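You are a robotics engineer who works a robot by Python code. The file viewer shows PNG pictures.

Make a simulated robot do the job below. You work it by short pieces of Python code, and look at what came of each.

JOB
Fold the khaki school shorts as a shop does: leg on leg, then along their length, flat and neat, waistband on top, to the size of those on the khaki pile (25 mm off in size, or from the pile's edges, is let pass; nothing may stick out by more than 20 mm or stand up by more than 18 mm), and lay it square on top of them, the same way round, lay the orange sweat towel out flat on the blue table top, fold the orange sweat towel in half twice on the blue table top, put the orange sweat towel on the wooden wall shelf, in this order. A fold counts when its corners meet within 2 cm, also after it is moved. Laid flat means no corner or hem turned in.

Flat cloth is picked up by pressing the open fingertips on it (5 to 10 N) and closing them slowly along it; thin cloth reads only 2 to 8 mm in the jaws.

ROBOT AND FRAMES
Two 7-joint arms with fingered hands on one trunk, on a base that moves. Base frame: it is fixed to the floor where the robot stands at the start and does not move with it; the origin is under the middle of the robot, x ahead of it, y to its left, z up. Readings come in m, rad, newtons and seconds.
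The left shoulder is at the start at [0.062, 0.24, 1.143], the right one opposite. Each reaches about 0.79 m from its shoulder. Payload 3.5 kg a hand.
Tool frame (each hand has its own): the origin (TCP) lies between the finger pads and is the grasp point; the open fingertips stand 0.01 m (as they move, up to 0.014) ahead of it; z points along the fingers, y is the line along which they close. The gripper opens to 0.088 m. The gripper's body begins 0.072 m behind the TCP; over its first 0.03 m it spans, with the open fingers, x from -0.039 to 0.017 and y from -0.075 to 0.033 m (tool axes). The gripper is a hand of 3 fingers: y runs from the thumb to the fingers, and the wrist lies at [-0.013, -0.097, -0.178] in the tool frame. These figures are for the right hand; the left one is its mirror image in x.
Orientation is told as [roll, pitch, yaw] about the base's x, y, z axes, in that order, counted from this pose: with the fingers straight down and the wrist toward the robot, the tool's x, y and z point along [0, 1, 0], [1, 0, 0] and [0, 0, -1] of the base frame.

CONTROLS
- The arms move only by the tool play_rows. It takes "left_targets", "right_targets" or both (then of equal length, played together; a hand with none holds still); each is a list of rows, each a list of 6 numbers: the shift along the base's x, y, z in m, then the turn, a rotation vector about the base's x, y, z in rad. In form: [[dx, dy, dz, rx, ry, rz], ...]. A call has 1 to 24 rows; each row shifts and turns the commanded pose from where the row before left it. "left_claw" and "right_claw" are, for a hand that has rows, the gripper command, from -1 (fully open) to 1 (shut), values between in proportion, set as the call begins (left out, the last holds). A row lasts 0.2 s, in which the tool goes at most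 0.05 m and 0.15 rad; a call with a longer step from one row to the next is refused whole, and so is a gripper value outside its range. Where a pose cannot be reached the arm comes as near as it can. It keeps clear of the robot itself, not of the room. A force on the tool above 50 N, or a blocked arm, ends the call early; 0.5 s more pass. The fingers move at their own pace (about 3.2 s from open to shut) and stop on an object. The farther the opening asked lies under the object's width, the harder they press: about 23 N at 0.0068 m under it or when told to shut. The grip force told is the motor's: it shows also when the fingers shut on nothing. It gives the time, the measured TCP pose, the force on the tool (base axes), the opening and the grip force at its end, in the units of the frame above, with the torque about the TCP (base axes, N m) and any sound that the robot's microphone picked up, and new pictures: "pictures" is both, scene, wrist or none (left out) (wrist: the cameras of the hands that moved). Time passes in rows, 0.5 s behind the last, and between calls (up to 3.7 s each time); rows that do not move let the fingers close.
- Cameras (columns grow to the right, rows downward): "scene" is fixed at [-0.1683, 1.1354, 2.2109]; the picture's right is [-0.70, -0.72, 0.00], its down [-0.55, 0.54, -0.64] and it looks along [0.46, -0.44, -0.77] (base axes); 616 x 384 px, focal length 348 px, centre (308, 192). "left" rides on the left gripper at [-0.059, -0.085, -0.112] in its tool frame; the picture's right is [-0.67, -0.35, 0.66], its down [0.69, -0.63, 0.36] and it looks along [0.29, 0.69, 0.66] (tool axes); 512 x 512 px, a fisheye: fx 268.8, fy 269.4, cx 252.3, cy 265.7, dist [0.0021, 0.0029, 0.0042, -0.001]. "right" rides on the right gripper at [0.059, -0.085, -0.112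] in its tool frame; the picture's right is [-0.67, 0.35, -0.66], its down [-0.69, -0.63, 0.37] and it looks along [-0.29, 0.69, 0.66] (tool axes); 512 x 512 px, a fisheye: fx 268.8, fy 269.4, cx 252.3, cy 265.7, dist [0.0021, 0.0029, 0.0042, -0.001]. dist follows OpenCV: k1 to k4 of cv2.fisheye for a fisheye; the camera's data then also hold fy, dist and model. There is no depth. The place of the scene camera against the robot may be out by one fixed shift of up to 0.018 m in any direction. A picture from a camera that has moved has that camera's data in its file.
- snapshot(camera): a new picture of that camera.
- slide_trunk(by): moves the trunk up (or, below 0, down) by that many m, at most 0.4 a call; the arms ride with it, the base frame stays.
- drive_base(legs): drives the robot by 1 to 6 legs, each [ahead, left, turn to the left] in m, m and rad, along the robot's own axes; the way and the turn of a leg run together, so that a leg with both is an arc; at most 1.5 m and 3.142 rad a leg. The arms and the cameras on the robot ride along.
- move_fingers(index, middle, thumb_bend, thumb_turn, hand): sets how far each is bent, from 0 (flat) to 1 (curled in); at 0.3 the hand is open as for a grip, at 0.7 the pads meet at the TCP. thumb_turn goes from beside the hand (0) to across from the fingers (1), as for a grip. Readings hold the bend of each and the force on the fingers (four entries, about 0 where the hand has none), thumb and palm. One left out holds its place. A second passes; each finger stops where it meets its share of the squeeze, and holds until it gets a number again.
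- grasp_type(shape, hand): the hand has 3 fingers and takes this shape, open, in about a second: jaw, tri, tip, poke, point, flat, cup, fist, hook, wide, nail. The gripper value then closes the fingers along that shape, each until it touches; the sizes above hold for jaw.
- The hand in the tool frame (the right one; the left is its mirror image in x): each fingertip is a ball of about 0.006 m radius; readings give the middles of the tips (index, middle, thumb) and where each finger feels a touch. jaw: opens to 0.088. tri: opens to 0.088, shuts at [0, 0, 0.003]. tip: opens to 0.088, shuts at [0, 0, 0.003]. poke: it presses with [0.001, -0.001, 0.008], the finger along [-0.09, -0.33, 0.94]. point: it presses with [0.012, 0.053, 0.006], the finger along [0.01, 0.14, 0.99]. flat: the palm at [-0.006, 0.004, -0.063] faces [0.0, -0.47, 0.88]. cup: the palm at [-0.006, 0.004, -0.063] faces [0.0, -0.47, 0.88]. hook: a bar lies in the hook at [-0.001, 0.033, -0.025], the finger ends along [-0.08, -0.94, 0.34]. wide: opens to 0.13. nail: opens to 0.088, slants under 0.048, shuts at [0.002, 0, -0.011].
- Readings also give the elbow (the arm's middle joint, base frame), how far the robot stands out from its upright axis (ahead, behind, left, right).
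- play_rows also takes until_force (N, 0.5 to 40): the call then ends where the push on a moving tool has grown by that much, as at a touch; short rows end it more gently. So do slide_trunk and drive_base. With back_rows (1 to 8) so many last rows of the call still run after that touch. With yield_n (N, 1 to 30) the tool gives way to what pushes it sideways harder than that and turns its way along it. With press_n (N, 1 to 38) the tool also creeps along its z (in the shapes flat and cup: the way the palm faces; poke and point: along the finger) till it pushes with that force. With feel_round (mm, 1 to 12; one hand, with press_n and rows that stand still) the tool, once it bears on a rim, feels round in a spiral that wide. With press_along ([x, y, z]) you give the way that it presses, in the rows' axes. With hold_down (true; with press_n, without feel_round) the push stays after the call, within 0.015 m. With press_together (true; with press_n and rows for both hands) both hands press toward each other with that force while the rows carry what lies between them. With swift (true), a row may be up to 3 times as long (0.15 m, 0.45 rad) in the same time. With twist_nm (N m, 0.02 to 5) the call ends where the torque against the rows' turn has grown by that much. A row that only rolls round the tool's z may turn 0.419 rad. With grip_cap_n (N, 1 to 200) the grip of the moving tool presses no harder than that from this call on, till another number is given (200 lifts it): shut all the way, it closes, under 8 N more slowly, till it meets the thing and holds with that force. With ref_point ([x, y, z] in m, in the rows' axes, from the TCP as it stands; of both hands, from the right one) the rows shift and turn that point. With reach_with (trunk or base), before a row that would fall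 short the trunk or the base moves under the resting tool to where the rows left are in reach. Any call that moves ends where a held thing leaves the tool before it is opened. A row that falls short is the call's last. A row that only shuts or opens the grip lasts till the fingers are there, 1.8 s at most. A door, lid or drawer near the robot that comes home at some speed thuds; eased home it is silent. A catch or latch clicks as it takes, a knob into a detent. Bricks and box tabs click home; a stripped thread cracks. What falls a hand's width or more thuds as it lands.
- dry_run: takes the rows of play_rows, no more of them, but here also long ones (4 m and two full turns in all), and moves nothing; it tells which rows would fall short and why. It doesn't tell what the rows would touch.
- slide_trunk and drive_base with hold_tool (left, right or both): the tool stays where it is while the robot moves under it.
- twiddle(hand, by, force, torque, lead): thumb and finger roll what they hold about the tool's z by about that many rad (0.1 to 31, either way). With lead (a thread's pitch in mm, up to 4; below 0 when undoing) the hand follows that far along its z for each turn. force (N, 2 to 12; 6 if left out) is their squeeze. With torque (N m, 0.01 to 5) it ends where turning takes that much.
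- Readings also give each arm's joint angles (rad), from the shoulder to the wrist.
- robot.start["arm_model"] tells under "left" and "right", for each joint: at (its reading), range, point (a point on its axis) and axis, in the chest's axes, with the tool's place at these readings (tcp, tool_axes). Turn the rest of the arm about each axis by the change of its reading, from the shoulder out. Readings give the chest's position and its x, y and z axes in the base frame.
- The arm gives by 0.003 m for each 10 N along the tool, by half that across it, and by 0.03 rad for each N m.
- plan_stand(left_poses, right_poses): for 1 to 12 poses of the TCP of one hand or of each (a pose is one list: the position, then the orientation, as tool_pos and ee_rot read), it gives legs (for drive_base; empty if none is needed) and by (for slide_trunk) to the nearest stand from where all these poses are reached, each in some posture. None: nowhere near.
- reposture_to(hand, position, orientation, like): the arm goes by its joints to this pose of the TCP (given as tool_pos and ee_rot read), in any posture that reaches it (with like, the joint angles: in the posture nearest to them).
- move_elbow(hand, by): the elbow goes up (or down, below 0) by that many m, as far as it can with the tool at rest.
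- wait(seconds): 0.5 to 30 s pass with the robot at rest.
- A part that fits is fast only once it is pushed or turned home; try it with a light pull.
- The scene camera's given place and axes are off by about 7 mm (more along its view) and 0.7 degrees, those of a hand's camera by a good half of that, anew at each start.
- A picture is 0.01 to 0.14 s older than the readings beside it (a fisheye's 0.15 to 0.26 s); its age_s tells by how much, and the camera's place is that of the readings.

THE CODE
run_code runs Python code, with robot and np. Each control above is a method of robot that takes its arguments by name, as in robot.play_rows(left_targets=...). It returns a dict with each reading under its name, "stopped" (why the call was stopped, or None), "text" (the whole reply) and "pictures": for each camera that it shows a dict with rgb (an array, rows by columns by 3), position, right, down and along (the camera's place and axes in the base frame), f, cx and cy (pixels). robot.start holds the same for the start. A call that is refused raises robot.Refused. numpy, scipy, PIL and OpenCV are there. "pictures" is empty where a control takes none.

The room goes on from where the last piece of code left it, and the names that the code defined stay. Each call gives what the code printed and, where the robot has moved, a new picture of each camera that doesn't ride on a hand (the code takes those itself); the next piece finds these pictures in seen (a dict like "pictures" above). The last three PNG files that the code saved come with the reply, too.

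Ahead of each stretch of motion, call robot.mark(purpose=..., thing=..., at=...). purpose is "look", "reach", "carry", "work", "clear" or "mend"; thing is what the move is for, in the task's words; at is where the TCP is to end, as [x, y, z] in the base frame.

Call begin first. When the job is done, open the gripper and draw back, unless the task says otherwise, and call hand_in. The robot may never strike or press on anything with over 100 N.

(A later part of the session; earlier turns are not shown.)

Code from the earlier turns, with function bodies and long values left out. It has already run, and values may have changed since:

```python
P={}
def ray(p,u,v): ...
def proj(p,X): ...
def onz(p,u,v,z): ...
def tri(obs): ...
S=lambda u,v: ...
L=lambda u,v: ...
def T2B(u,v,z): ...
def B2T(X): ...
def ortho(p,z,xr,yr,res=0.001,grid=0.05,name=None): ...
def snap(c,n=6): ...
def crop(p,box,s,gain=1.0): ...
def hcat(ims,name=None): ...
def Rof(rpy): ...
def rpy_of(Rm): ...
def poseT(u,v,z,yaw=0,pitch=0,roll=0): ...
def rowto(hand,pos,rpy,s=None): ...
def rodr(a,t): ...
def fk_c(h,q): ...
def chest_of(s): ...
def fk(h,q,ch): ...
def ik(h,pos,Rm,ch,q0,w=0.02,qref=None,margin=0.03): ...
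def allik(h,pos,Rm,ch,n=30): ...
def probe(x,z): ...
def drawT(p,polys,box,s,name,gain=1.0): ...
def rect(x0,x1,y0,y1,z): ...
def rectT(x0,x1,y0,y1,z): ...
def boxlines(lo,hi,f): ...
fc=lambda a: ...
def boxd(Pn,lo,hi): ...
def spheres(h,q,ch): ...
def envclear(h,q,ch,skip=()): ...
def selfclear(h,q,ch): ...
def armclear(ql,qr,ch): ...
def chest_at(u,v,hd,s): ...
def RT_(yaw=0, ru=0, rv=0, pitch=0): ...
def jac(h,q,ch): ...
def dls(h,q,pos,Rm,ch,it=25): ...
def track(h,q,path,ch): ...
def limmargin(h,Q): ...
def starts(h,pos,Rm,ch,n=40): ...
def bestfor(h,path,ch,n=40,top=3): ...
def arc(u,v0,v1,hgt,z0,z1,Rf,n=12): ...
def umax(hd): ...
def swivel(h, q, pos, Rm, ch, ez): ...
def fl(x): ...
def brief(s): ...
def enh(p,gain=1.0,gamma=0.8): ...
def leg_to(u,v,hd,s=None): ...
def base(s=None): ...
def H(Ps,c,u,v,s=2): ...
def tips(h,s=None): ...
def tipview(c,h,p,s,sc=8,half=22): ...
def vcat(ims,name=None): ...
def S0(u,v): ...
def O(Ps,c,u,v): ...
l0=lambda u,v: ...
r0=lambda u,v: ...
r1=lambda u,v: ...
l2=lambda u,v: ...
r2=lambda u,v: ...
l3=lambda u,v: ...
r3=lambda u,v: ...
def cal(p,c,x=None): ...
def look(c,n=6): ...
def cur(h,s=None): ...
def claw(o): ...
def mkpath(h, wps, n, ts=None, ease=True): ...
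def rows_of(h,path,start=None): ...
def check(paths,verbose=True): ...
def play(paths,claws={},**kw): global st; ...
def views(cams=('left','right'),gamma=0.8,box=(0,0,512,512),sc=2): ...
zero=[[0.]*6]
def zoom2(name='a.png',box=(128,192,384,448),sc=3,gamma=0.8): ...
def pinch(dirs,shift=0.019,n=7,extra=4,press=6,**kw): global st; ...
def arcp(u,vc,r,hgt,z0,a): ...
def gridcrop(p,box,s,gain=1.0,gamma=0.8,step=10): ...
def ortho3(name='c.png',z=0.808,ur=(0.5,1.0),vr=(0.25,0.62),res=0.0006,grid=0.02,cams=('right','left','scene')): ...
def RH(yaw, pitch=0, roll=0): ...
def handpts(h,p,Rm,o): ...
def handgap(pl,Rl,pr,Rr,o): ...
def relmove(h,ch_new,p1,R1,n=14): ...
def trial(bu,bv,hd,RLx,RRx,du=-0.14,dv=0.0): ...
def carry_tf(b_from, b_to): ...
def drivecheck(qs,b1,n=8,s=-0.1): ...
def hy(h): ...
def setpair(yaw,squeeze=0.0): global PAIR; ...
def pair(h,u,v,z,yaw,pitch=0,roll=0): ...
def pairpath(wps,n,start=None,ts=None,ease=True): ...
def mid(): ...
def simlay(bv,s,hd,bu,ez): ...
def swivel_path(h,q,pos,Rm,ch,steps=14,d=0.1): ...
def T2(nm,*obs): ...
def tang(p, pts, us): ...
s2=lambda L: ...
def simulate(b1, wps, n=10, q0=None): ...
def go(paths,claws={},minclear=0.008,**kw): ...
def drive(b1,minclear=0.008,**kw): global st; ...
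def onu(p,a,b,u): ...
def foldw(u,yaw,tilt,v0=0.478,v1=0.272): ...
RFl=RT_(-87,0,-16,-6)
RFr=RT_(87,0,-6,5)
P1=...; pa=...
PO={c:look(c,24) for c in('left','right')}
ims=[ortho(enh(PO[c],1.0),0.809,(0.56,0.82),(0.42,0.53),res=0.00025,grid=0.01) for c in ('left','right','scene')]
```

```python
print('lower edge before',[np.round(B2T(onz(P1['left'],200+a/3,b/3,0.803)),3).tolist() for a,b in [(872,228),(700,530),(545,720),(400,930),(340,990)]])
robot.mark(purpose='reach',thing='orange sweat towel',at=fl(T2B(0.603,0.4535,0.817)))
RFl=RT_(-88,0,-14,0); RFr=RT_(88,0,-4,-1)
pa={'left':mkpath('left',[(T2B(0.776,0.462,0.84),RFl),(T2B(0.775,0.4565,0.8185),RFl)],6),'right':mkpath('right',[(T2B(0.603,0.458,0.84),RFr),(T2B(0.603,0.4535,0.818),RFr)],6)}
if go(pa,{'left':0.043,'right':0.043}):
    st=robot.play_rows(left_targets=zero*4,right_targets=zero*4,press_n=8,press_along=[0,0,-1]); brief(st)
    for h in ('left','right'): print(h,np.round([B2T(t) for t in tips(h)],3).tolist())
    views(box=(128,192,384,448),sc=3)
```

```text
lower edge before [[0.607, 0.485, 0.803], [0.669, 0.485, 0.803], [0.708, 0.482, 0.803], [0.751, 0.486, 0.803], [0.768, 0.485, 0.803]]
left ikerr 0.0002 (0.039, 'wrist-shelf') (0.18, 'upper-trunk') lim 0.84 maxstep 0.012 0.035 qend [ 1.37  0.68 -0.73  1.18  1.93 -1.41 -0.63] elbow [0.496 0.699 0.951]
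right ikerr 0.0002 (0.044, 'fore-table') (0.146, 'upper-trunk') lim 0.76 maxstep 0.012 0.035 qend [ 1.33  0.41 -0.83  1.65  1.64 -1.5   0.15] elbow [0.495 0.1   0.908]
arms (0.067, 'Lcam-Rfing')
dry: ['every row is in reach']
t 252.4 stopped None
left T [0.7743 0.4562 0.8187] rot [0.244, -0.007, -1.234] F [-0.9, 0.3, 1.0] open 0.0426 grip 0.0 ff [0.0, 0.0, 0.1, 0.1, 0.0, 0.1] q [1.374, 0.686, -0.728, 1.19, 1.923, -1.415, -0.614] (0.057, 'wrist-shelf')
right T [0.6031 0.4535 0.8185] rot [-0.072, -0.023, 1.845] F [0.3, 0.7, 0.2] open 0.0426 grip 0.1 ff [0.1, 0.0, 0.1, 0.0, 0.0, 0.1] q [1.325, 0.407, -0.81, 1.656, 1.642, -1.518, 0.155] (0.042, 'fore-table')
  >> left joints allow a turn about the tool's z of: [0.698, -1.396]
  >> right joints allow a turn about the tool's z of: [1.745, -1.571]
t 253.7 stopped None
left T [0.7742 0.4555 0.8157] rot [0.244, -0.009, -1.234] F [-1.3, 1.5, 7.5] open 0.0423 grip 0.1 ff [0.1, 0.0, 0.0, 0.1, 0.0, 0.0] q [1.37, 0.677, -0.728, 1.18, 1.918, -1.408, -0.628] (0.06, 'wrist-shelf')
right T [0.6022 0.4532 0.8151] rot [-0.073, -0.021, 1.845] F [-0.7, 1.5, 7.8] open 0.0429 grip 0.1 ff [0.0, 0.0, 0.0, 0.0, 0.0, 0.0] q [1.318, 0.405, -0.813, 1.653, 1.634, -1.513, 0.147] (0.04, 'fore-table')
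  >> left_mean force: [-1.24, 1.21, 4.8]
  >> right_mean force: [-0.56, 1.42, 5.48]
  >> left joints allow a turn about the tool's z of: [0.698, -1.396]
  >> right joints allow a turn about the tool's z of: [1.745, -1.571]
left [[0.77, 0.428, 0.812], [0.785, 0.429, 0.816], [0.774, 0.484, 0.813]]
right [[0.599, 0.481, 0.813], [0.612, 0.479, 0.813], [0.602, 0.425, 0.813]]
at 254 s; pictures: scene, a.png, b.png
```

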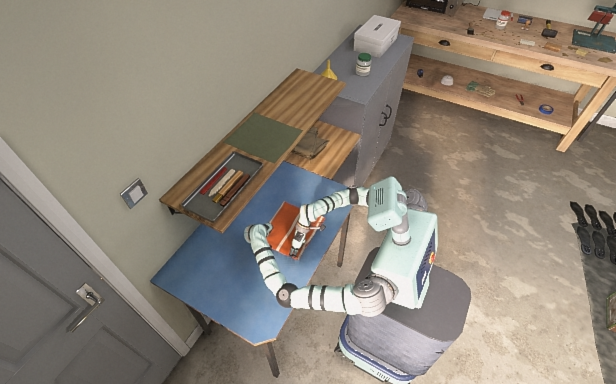

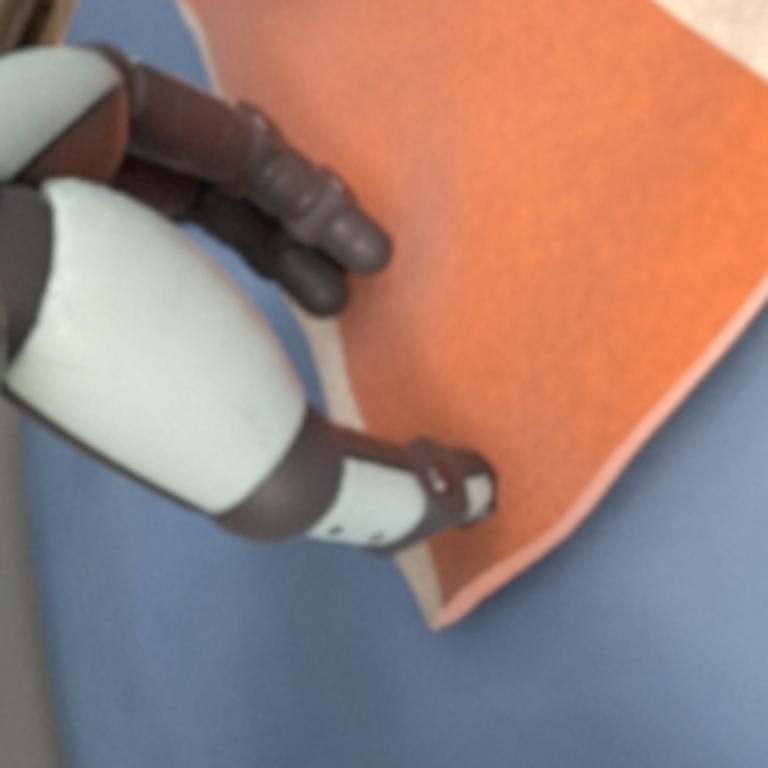

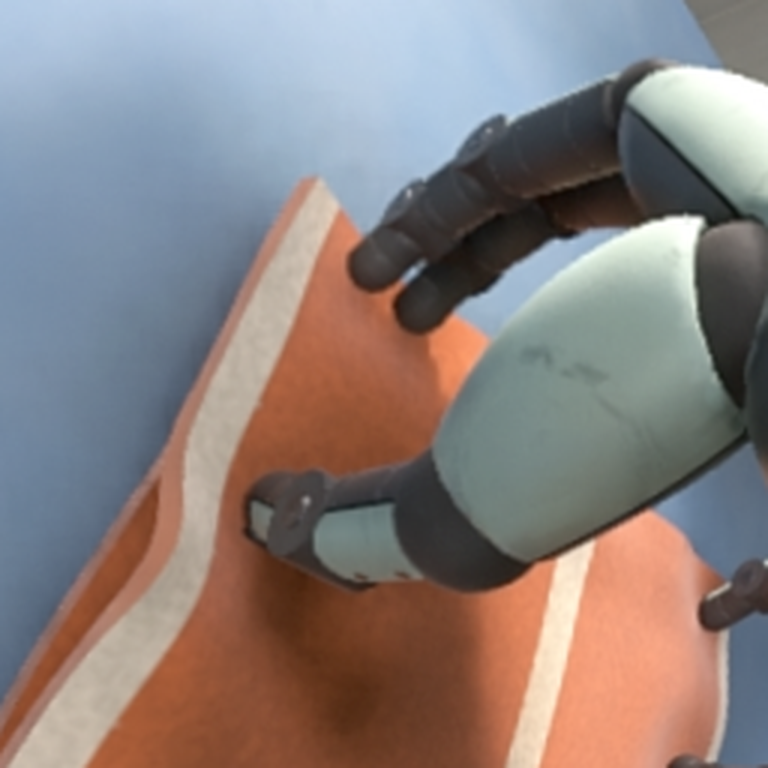

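```python
pinch({'left':hy('left'),'right':-hy('right')},shift=0.017,n=7,extra=4,press=8,press_along=[0,0,-1],grip_cap_n=12)
for h in ('left','right'): print(h,np.round([B2T(t) for t in tips(h)],3).tolist())
views()
PM={c:look(c,8) for c in('left','right')}
gridcrop(PM['right'],(145,260,285,390),8,gain=1.1).save('c.png')
```

```text
t 256.4 stopped None
left T [0.7745 0.4379 0.8169] rot [0.246, -0.007, -1.236] F [-2.2, 1.3, 7.6] open 0.0012 grip 12.1 ff [0.1, 0.1, 0.1, 0.0, 0.0, 0.0] q [1.391, 0.644, -0.742, 1.164, 1.894, -1.396, -0.607] (0.059, 'wrist-shelf')
right T [0.6021 0.4369 0.8159] rot [-0.071, -0.023, 1.845] F [0.1, 1.6, 7.7] open 0.0046 grip 11.5 ff [0.1, 0.0, 0.0, 0.0, 0.1, 0.0] q [1.299, 0.449, -0.801, 1.691, 1.658, -1.517, 0.138] (0.04, 'fore-table')
  >> left_mean force: [-1.56, -0.17, 8.28]
  >> right_mean force: [0.29, 2.72, 8.36]
  >> left joints allow a turn about the tool's z of: [0.698, -1.396]
  >> right joints allow a turn about the tool's z of: [1.745, -1.571]
left [[0.772, 0.435, 0.814], [0.784, 0.436, 0.816], [0.775, 0.453, 0.814]]
right [[0.598, 0.445, 0.812], [0.61, 0.445, 0.813], [0.603, 0.424, 0.812]]
at 256 s; pictures: scene, a.png, b.png, c.png
```

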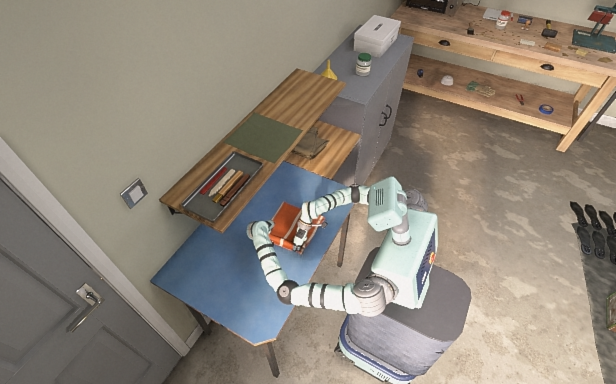

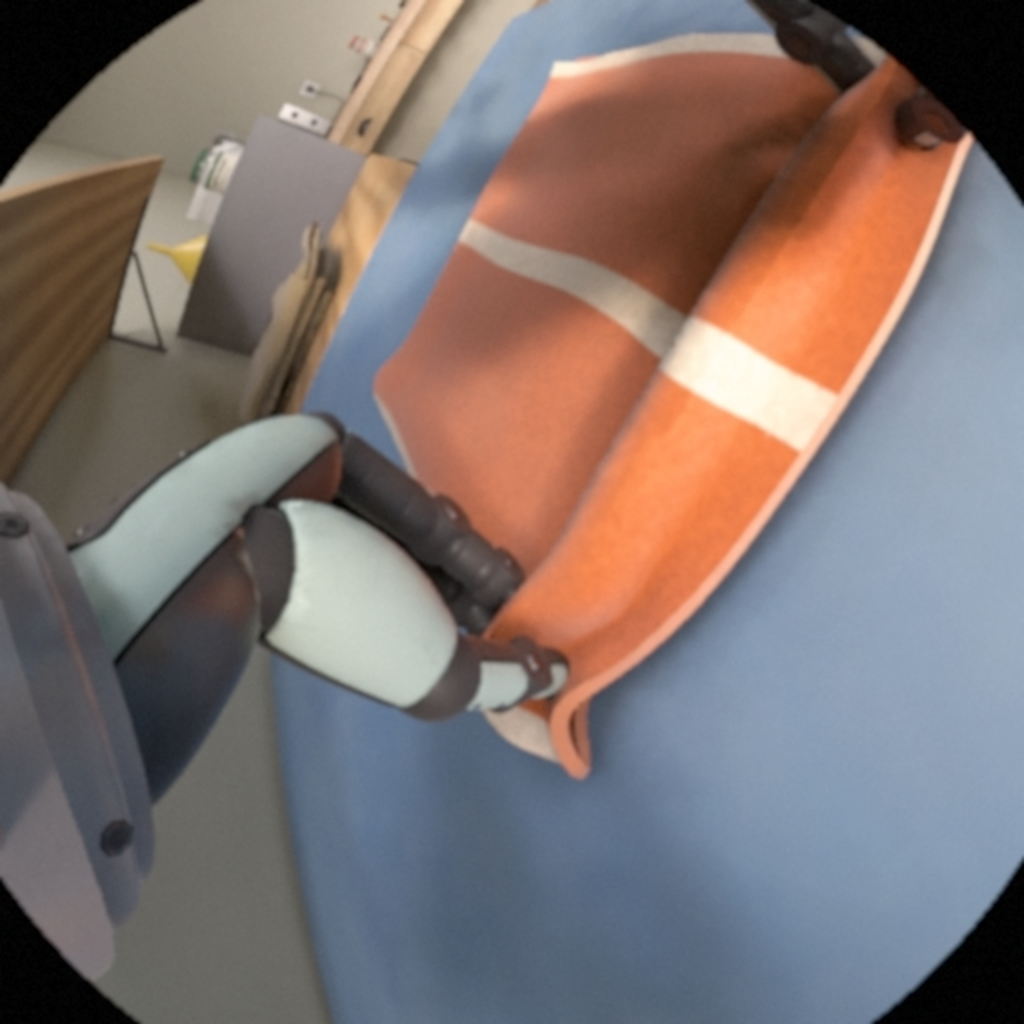

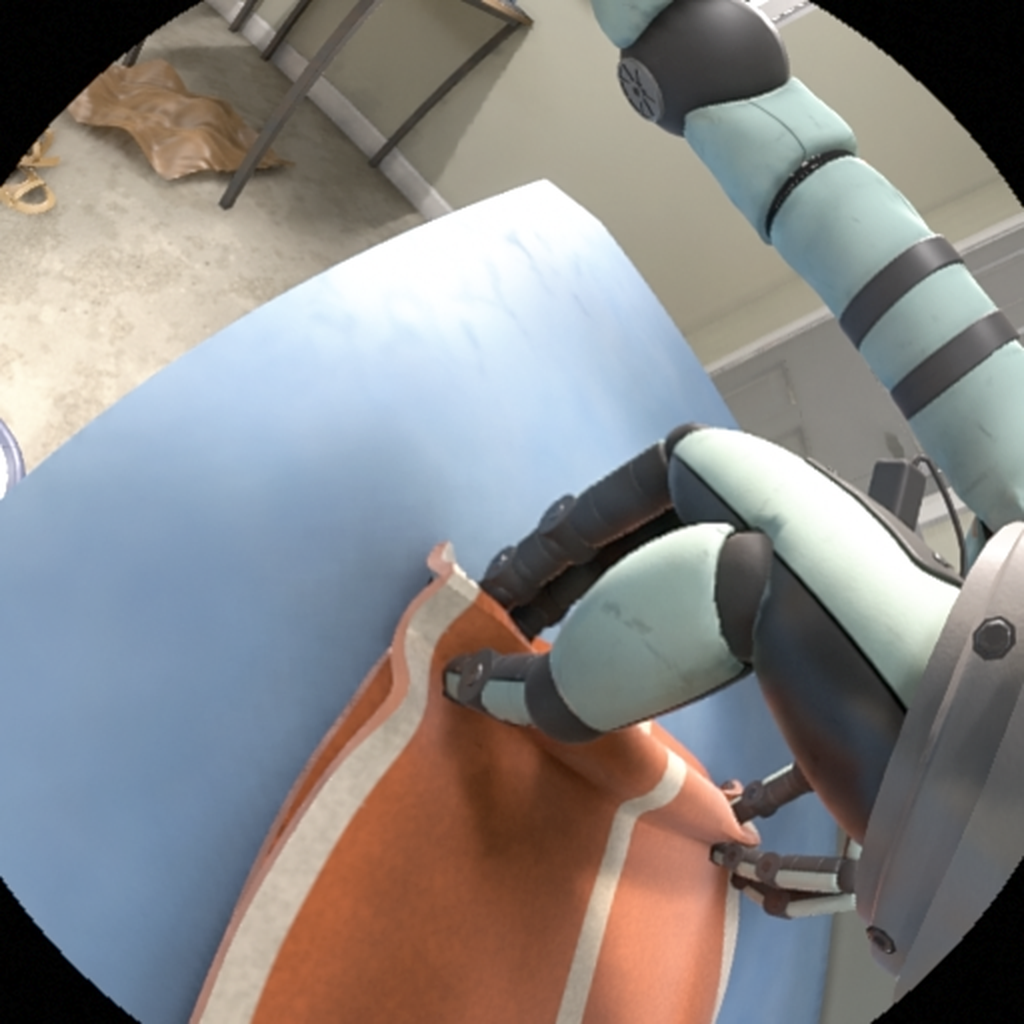

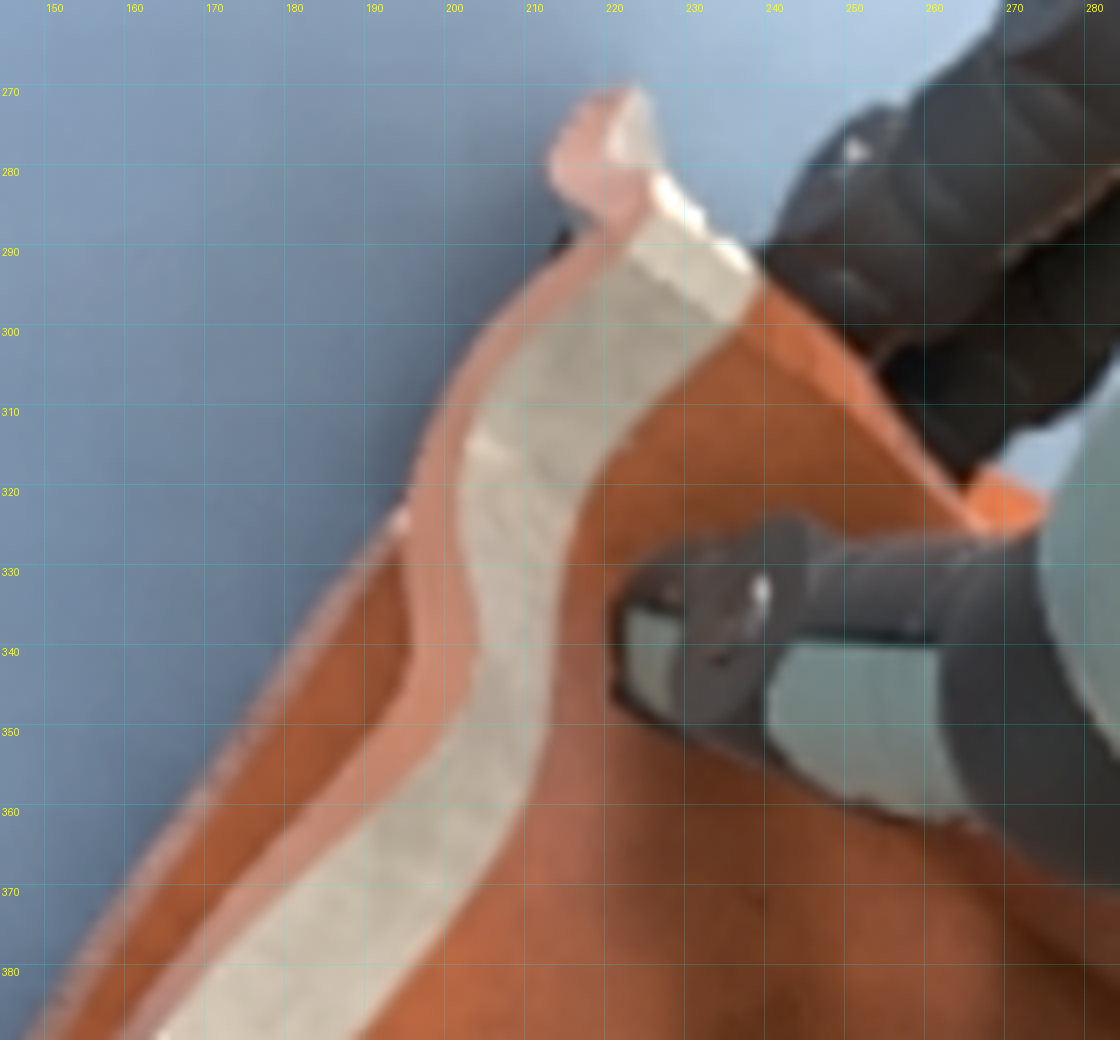

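```python
robot.mark(purpose='work',thing='orange sweat towel',at=fl(T2B(0.602,0.29,0.845)))
RFl2=RT_(-88,0,-19,0)
pa={'left':mkpath('left',[(T2B(0.775,0.412,0.848),RFl),(T2B(0.776,0.358,0.878),RFl2)],7),'right':mkpath('right',[(T2B(0.6022,0.41,0.848),RFr),(T2B(0.6025,0.353,0.878),RFr)],7)}
go(pa); views(); PN=dict(P); PN['scene']=look('scene',16)
gridcrop(PN['scene'],(255,190,335,263),13,gain=1.0,gamma=1.0).save('c.png')
```

```text
left ikerr 0.0003 (0.019, 'wrist-shelf') (0.16, 'upper-trunk') lim 0.94 maxstep 0.018 0.025 qend [ 1.55  0.54 -0.79  1.16  1.79 -1.36 -0.46] elbow [0.517 0.64  0.983]
right ikerr 0.0003 (0.044, 'fore-table') (0.16, 'upper-trunk') lim 0.66 maxstep 0.019 0.002 qend [ 1.32  0.7  -0.69  1.85  1.92 -1.62  0.17] elbow [0.485 0.015 0.94 ]
arms (0.059, 'Lcam-Rfing')
dry: ['every row is in reach']
t 258.4 stopped None
left T [0.7766 0.3576 0.8754] rot [0.328, -0.007, -1.236] F [-3.0, -1.8, -0.2] open 0.0 grip 12.5 ff [0.1, 0.1, 0.0, 0.1, 0.1, 0.0] q [1.546, 0.534, -0.787, 1.171, 1.785, -1.37, -0.449] (0.019, 'wrist-shelf')
right T [0.6031 0.3512 0.8749] rot [-0.066, -0.021, 1.836] F [2.1, 2.2, 0.9] open 0.0043 grip 11.7 ff [0.1, 0.0, 0.0, 0.0, 0.1, 0.0] q [1.318, 0.719, -0.698, 1.868, 1.916, -1.6, 0.171] (0.083, 'upper-table')
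  >> left joints allow a turn about the tool's z of: [0.698, -1.396]
  >> right joints allow a turn about the tool's z of: [1.92, -1.396]
at 258 s; pictures: scene, a.png, b.png, c.png
```

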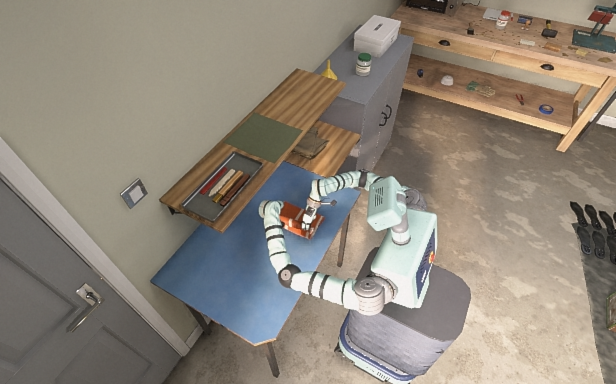

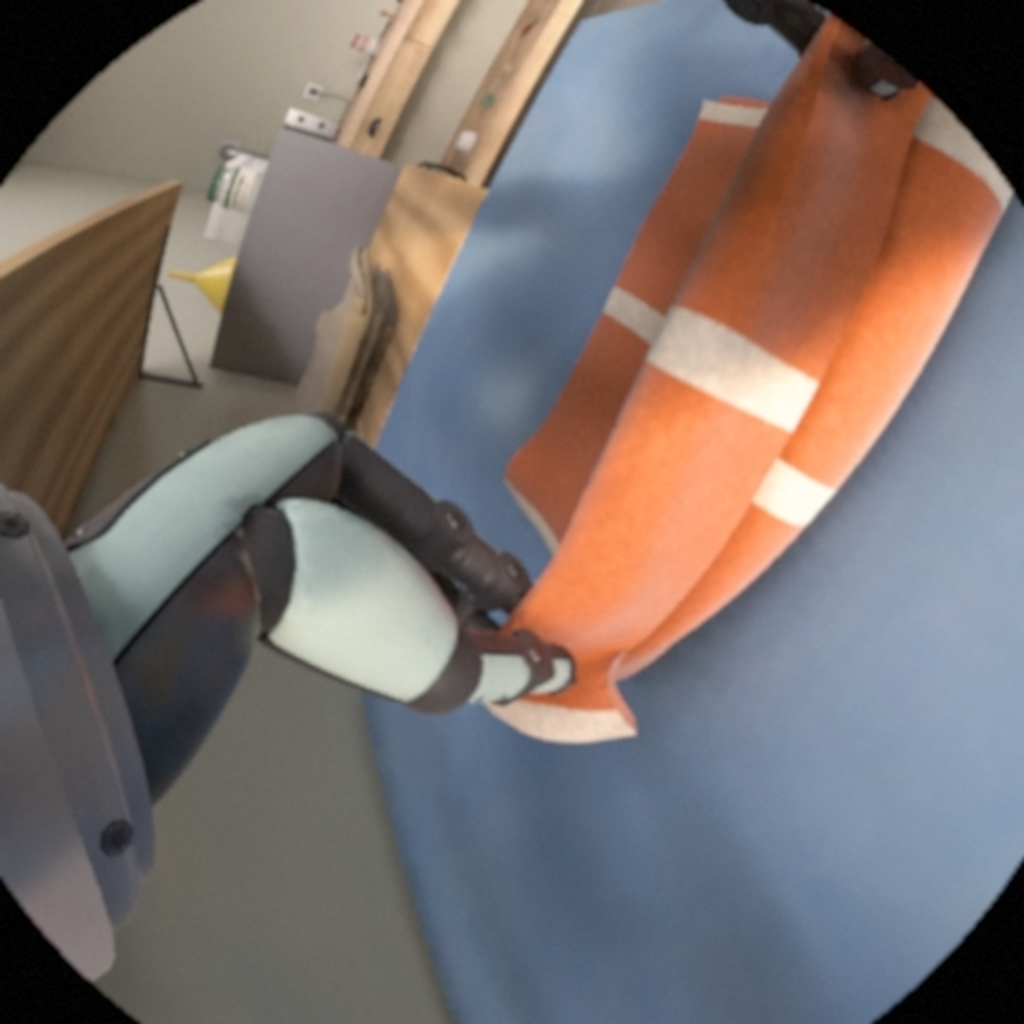

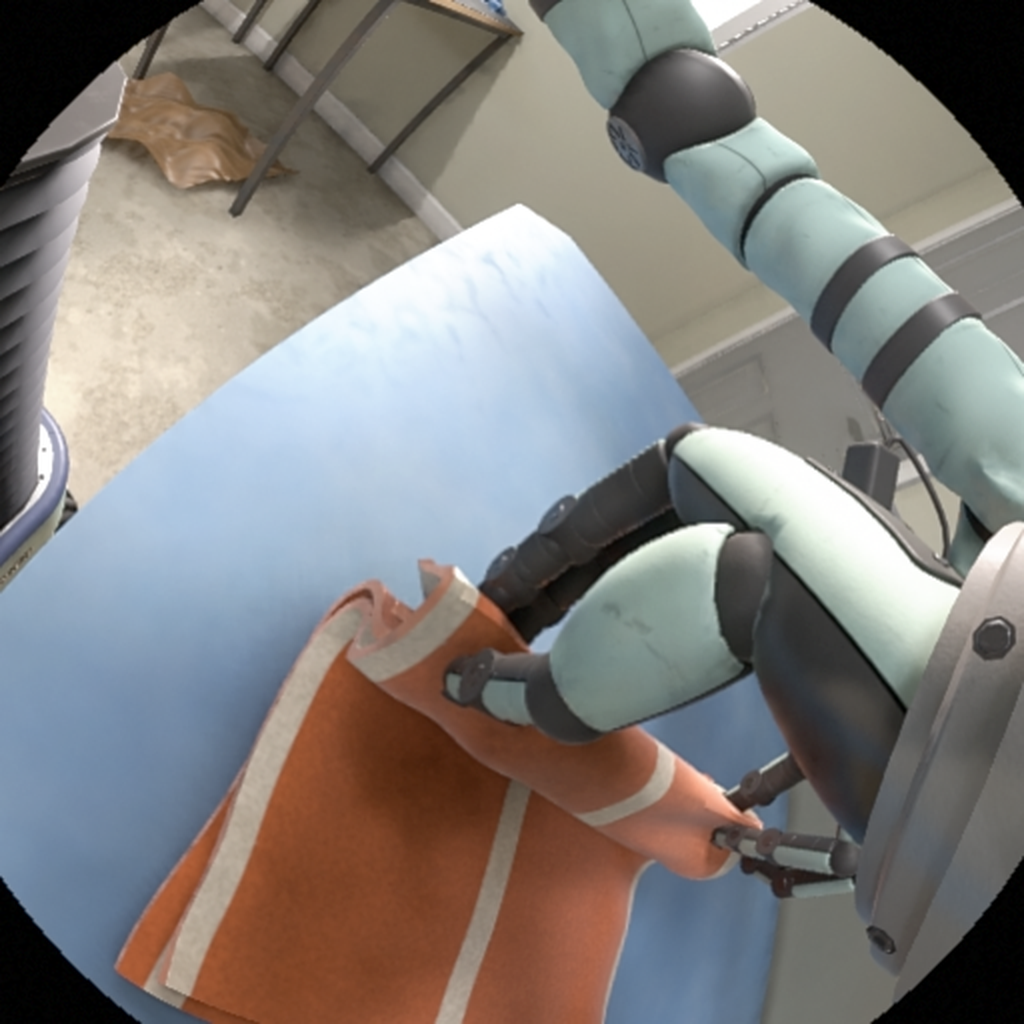

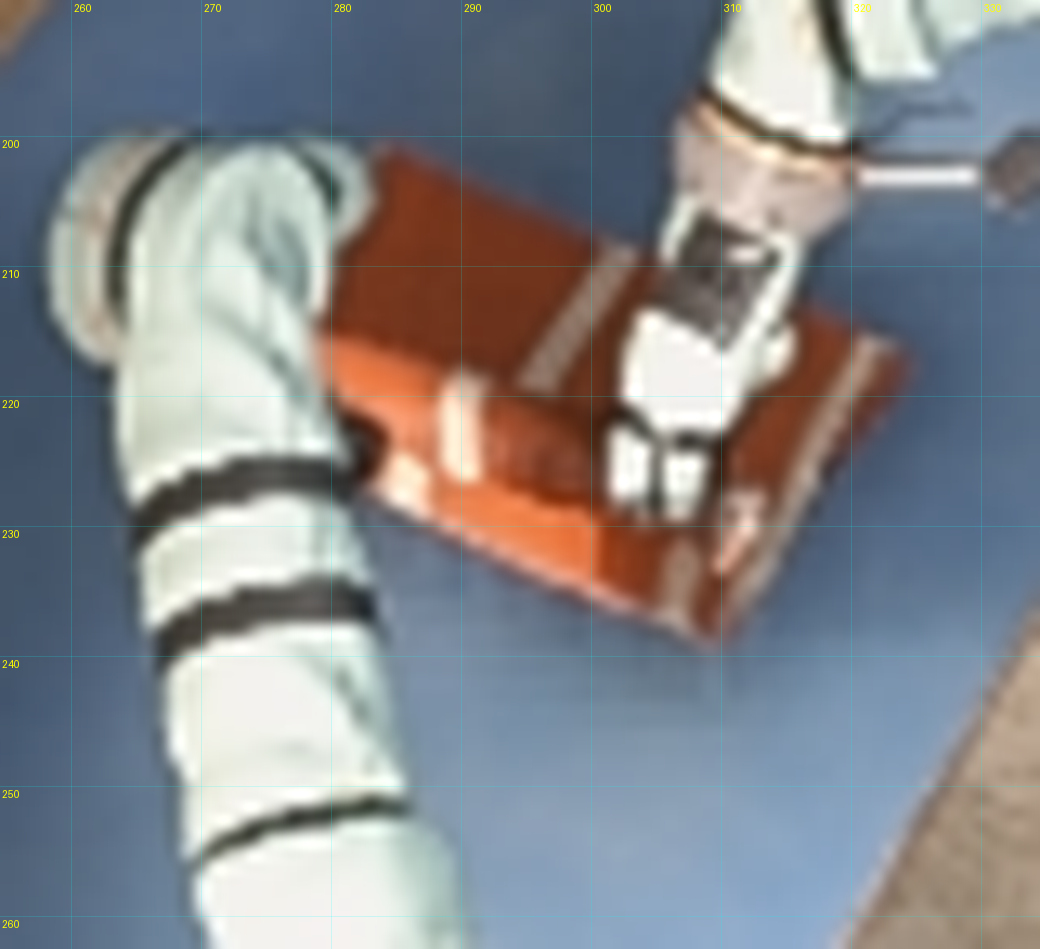

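```python
brief(st)
print(base())
for h in ('left','right'):
    p,R=cur(h); print(h,B2T(p)); print(np.round([B2T(t) for t in tips(h)],4))
import inspect
```

```text
t 258.4 stopped None
left T [0.7766 0.3576 0.8754] rot [0.328, -0.007, -1.236] F [-3.0, -1.8, -0.2] open 0.0 grip 12.5 ff [0.1, 0.1, 0.0, 0.1, 0.1, 0.0] q [1.546, 0.534, -0.787, 1.171, 1.785, -1.37, -0.449] (0.019, 'wrist-shelf')
right T [0.6031 0.3512 0.8749] rot [-0.066, -0.021, 1.836] F [2.1, 2.2, 0.9] open 0.0043 grip 11.7 ff [0.1, 0.0, 0.0, 0.0, 0.1, 0.0] q [1.318, 0.719, -0.698, 1.868, 1.916, -1.6, 0.171] (0.083, 'upper-table')
  >> left joints allow a turn about the tool's z of: [0.698, -1.396]
  >> right joints allow a turn about the tool's z of: [1.92, -1.396]
(np.float64(0.1053), np.float64(0.3602), np.float64(-0.1))
left [0.7766 0.3576 0.8754]
[[0.7717 0.3564 0.8707]
 [0.7886 0.3579 0.8752]
 [0.7749 0.374  0.8716]]
right [0.6031 0.3512 0.8749]
[[0.5985 0.3589 0.8721]
 [0.6112 0.3581 0.8713]
 [0.6043 0.3382 0.8714]]
at 258 s; pictures: none, as the robot has not moved
```

```python
views()
P['scene']=look('scene',6)
ortho(enh(P['scene']),0.812,(0.52,0.88),(0.16,0.52),res=0.0004,grid=0.02,name='c.png')
```

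```text
at 258 s; pictures: a.png, b.png, c.png
```

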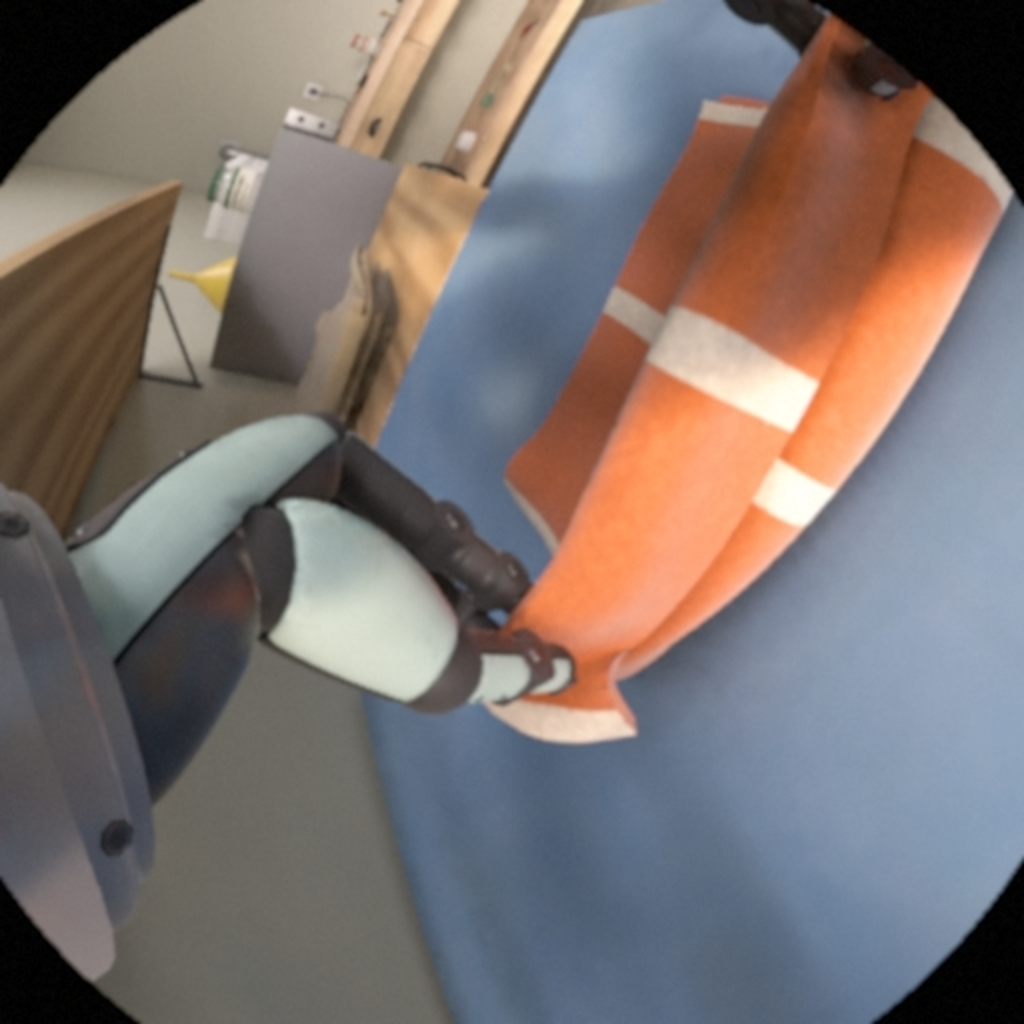

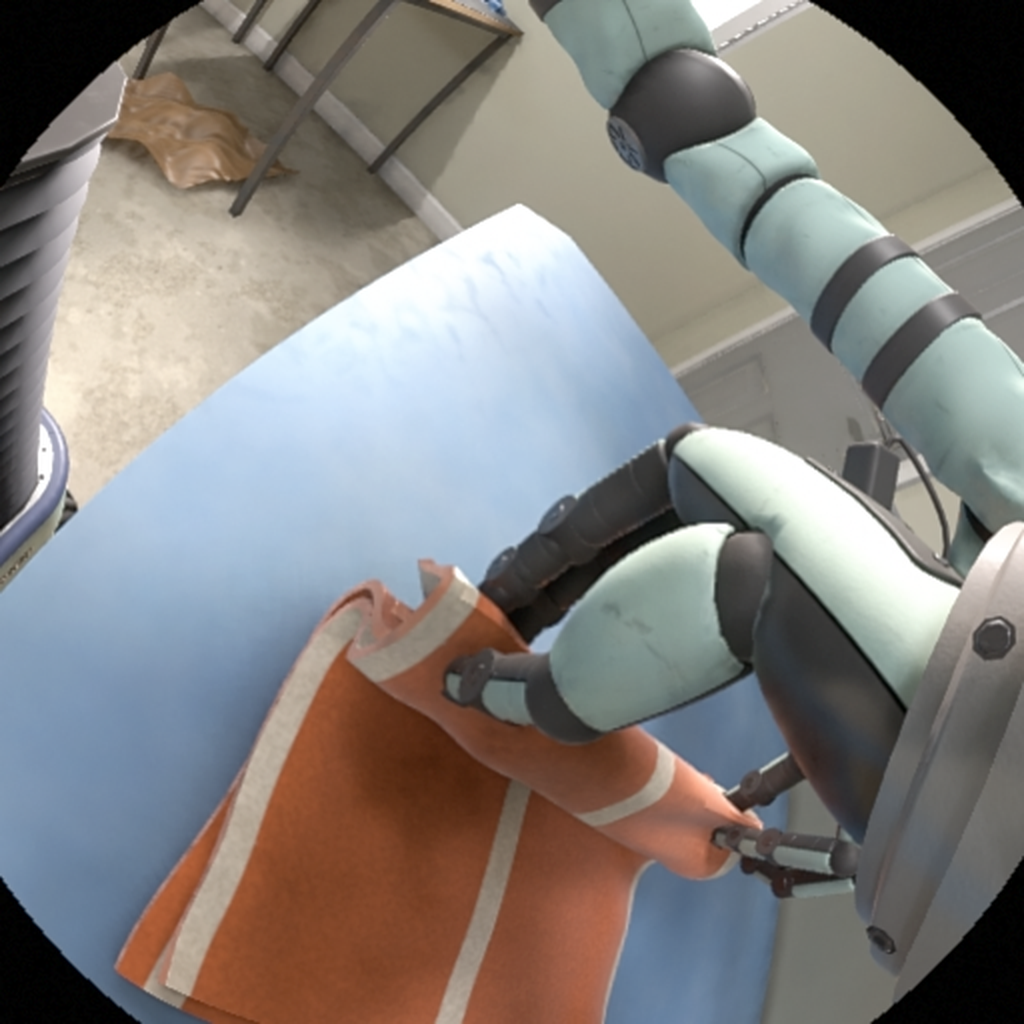

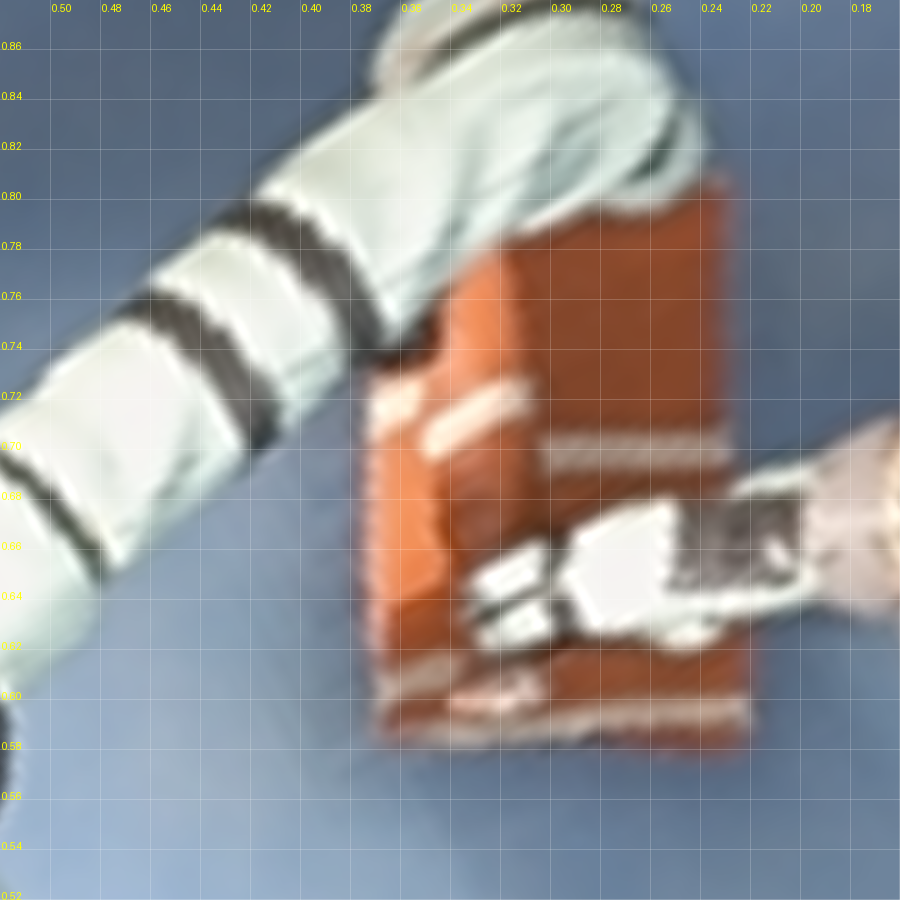

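```python
RFl3=RT_(-88,0,-16,0)
paths={'left':mkpath('left',[(T2B(0.7766,0.330,0.866),RFl2),(T2B(0.7766,0.306,0.846),RFl3)],7),
       'right':mkpath('right',[(T2B(0.6028,0.323,0.865),RFr),(T2B(0.6022,0.298,0.845),RFr)],7)}
robot.mark(purpose='work',thing='orange sweat towel (second fold)',at=fl(T2B(0.6022,0.298,0.845)))
ok=go(paths)
views()
P['scene']=look('scene',6)
ortho(enh(P['scene']),0.812,(0.52,0.88),(0.16,0.52),res=0.0004,grid=0.02,name='c.png')
```

```text
left ikerr 0.0003 (0.022, 'wrist-shelf') (0.142, 'upper-trunk') lim 0.77 maxstep 0.011 0.016 qend [ 1.58  0.37 -0.81  0.97  1.75 -1.31 -0.5 ] elbow [0.521 0.589 0.977]
right ikerr 0.0003 (0.063, 'fore-table') (0.188, 'upper-trunk') lim 0.60 maxstep 0.011 0.002 qend [ 1.17  0.82 -0.63  1.91  1.93 -1.58  0.03] elbow [ 0.455 -0.03   0.921]
arms (0.058, 'Lcam-Rfing')
dry: ['every row is in reach']
t 260.1 stopped None
left T [0.7767 0.3057 0.8457] rot [0.278, -0.01, -1.229] F [-2.5, -0.5, 3.6] open 0.0 grip 12.0 ff [0.1, 0.1, 0.0, 0.0, 0.0, 0.0] q [1.583, 0.372, -0.813, 0.981, 1.744, -1.318, -0.48] (0.037, 'wrist-shelf')
right T [0.6026 0.2981 0.8446] rot [-0.068, -0.014, 1.845] F [1.5, 1.9, 0.3] open 0.0041 grip 12.1 ff [0.1, 0.0, 0.0, 0.0, 0.1, 0.0] q [1.166, 0.82, -0.623, 1.92, 1.944, -1.599, 0.04] (0.062, 'fore-table')
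  >> left joints allow a turn about the tool's z of: [0.349, -1.571]
  >> right joints allow a turn about the tool's z of: [1.92, -1.396]
at 260 s; pictures: scene, a.png, b.png, c.png
```

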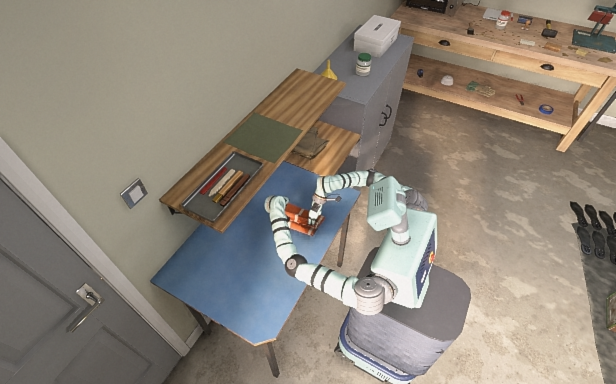

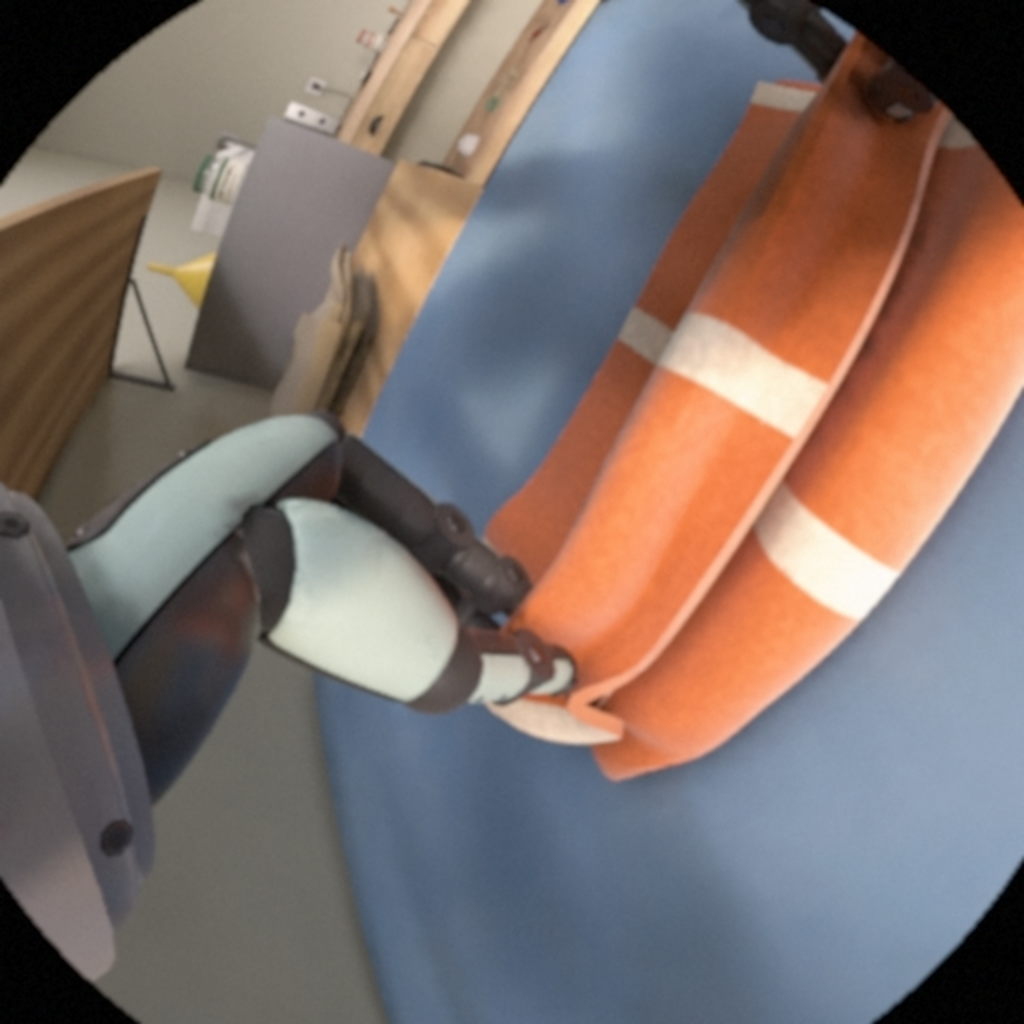

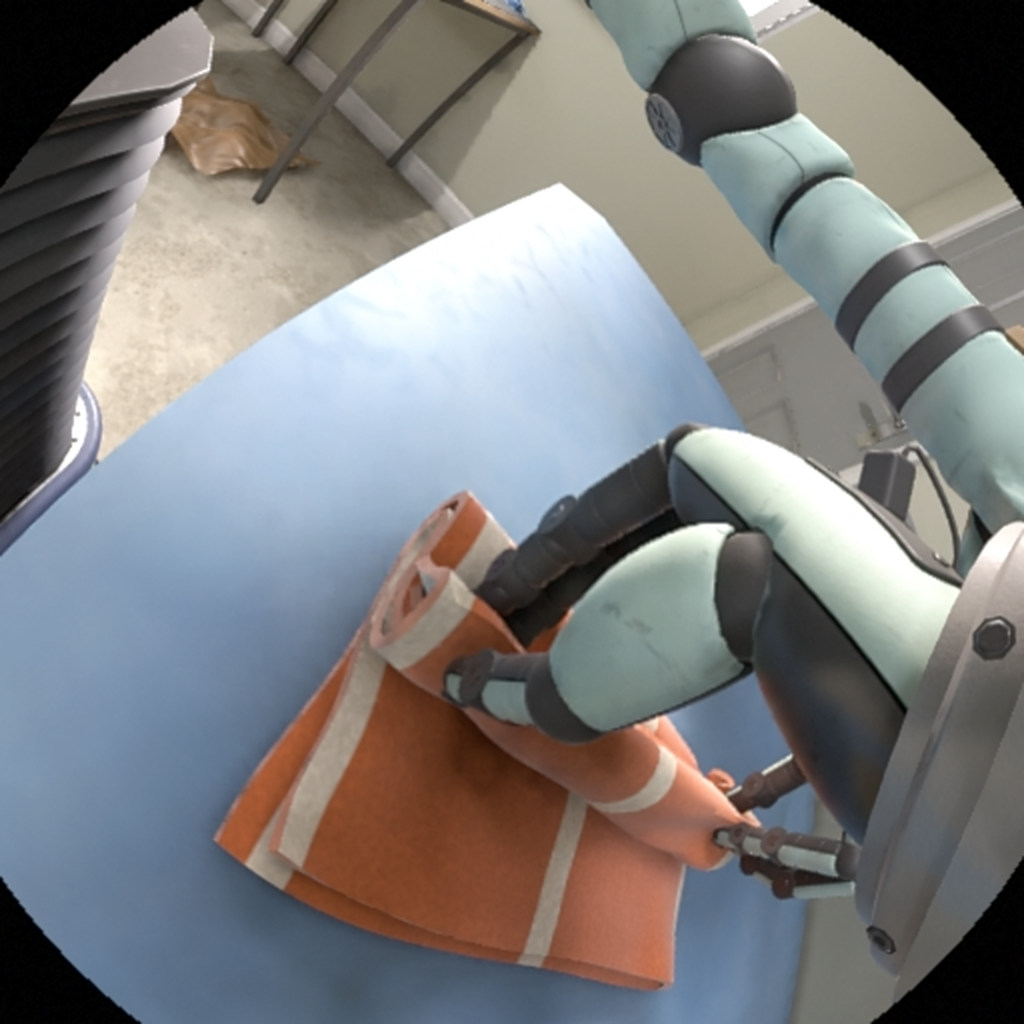

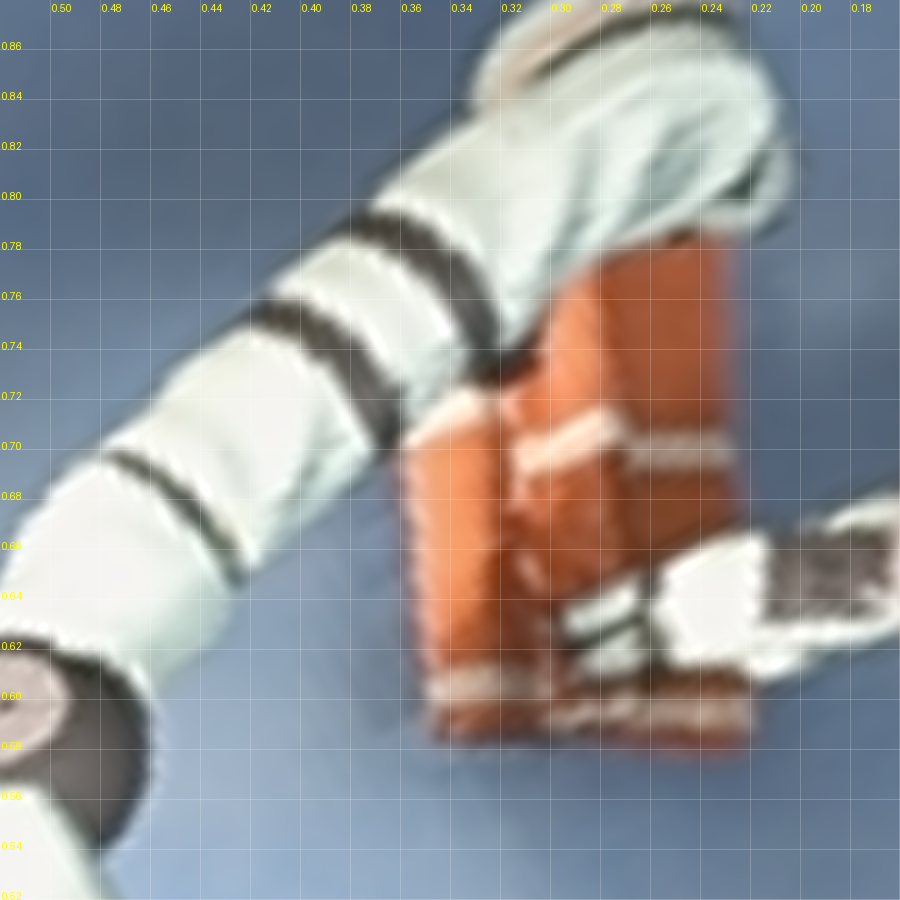

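```python
gridcrop(P['right'],(90,230,290,470),4).save('a.png')
gridcrop(P['left'],(220,230,420,420),5).save('b.png')
hcat([ortho(enh(P[c]),0.812,(0.54,0.86),(0.19,0.42),res=0.0004,grid=0.02) for c in ('right','left','scene')],'c.png')
for c in ('left','right'): print(c,B2T(P[c]['position']))
```

```text
left [0.6887 0.3881 0.9344]
right [0.5364 0.2188 0.9476]
at 260 s; pictures: a.png, b.png, c.png
```

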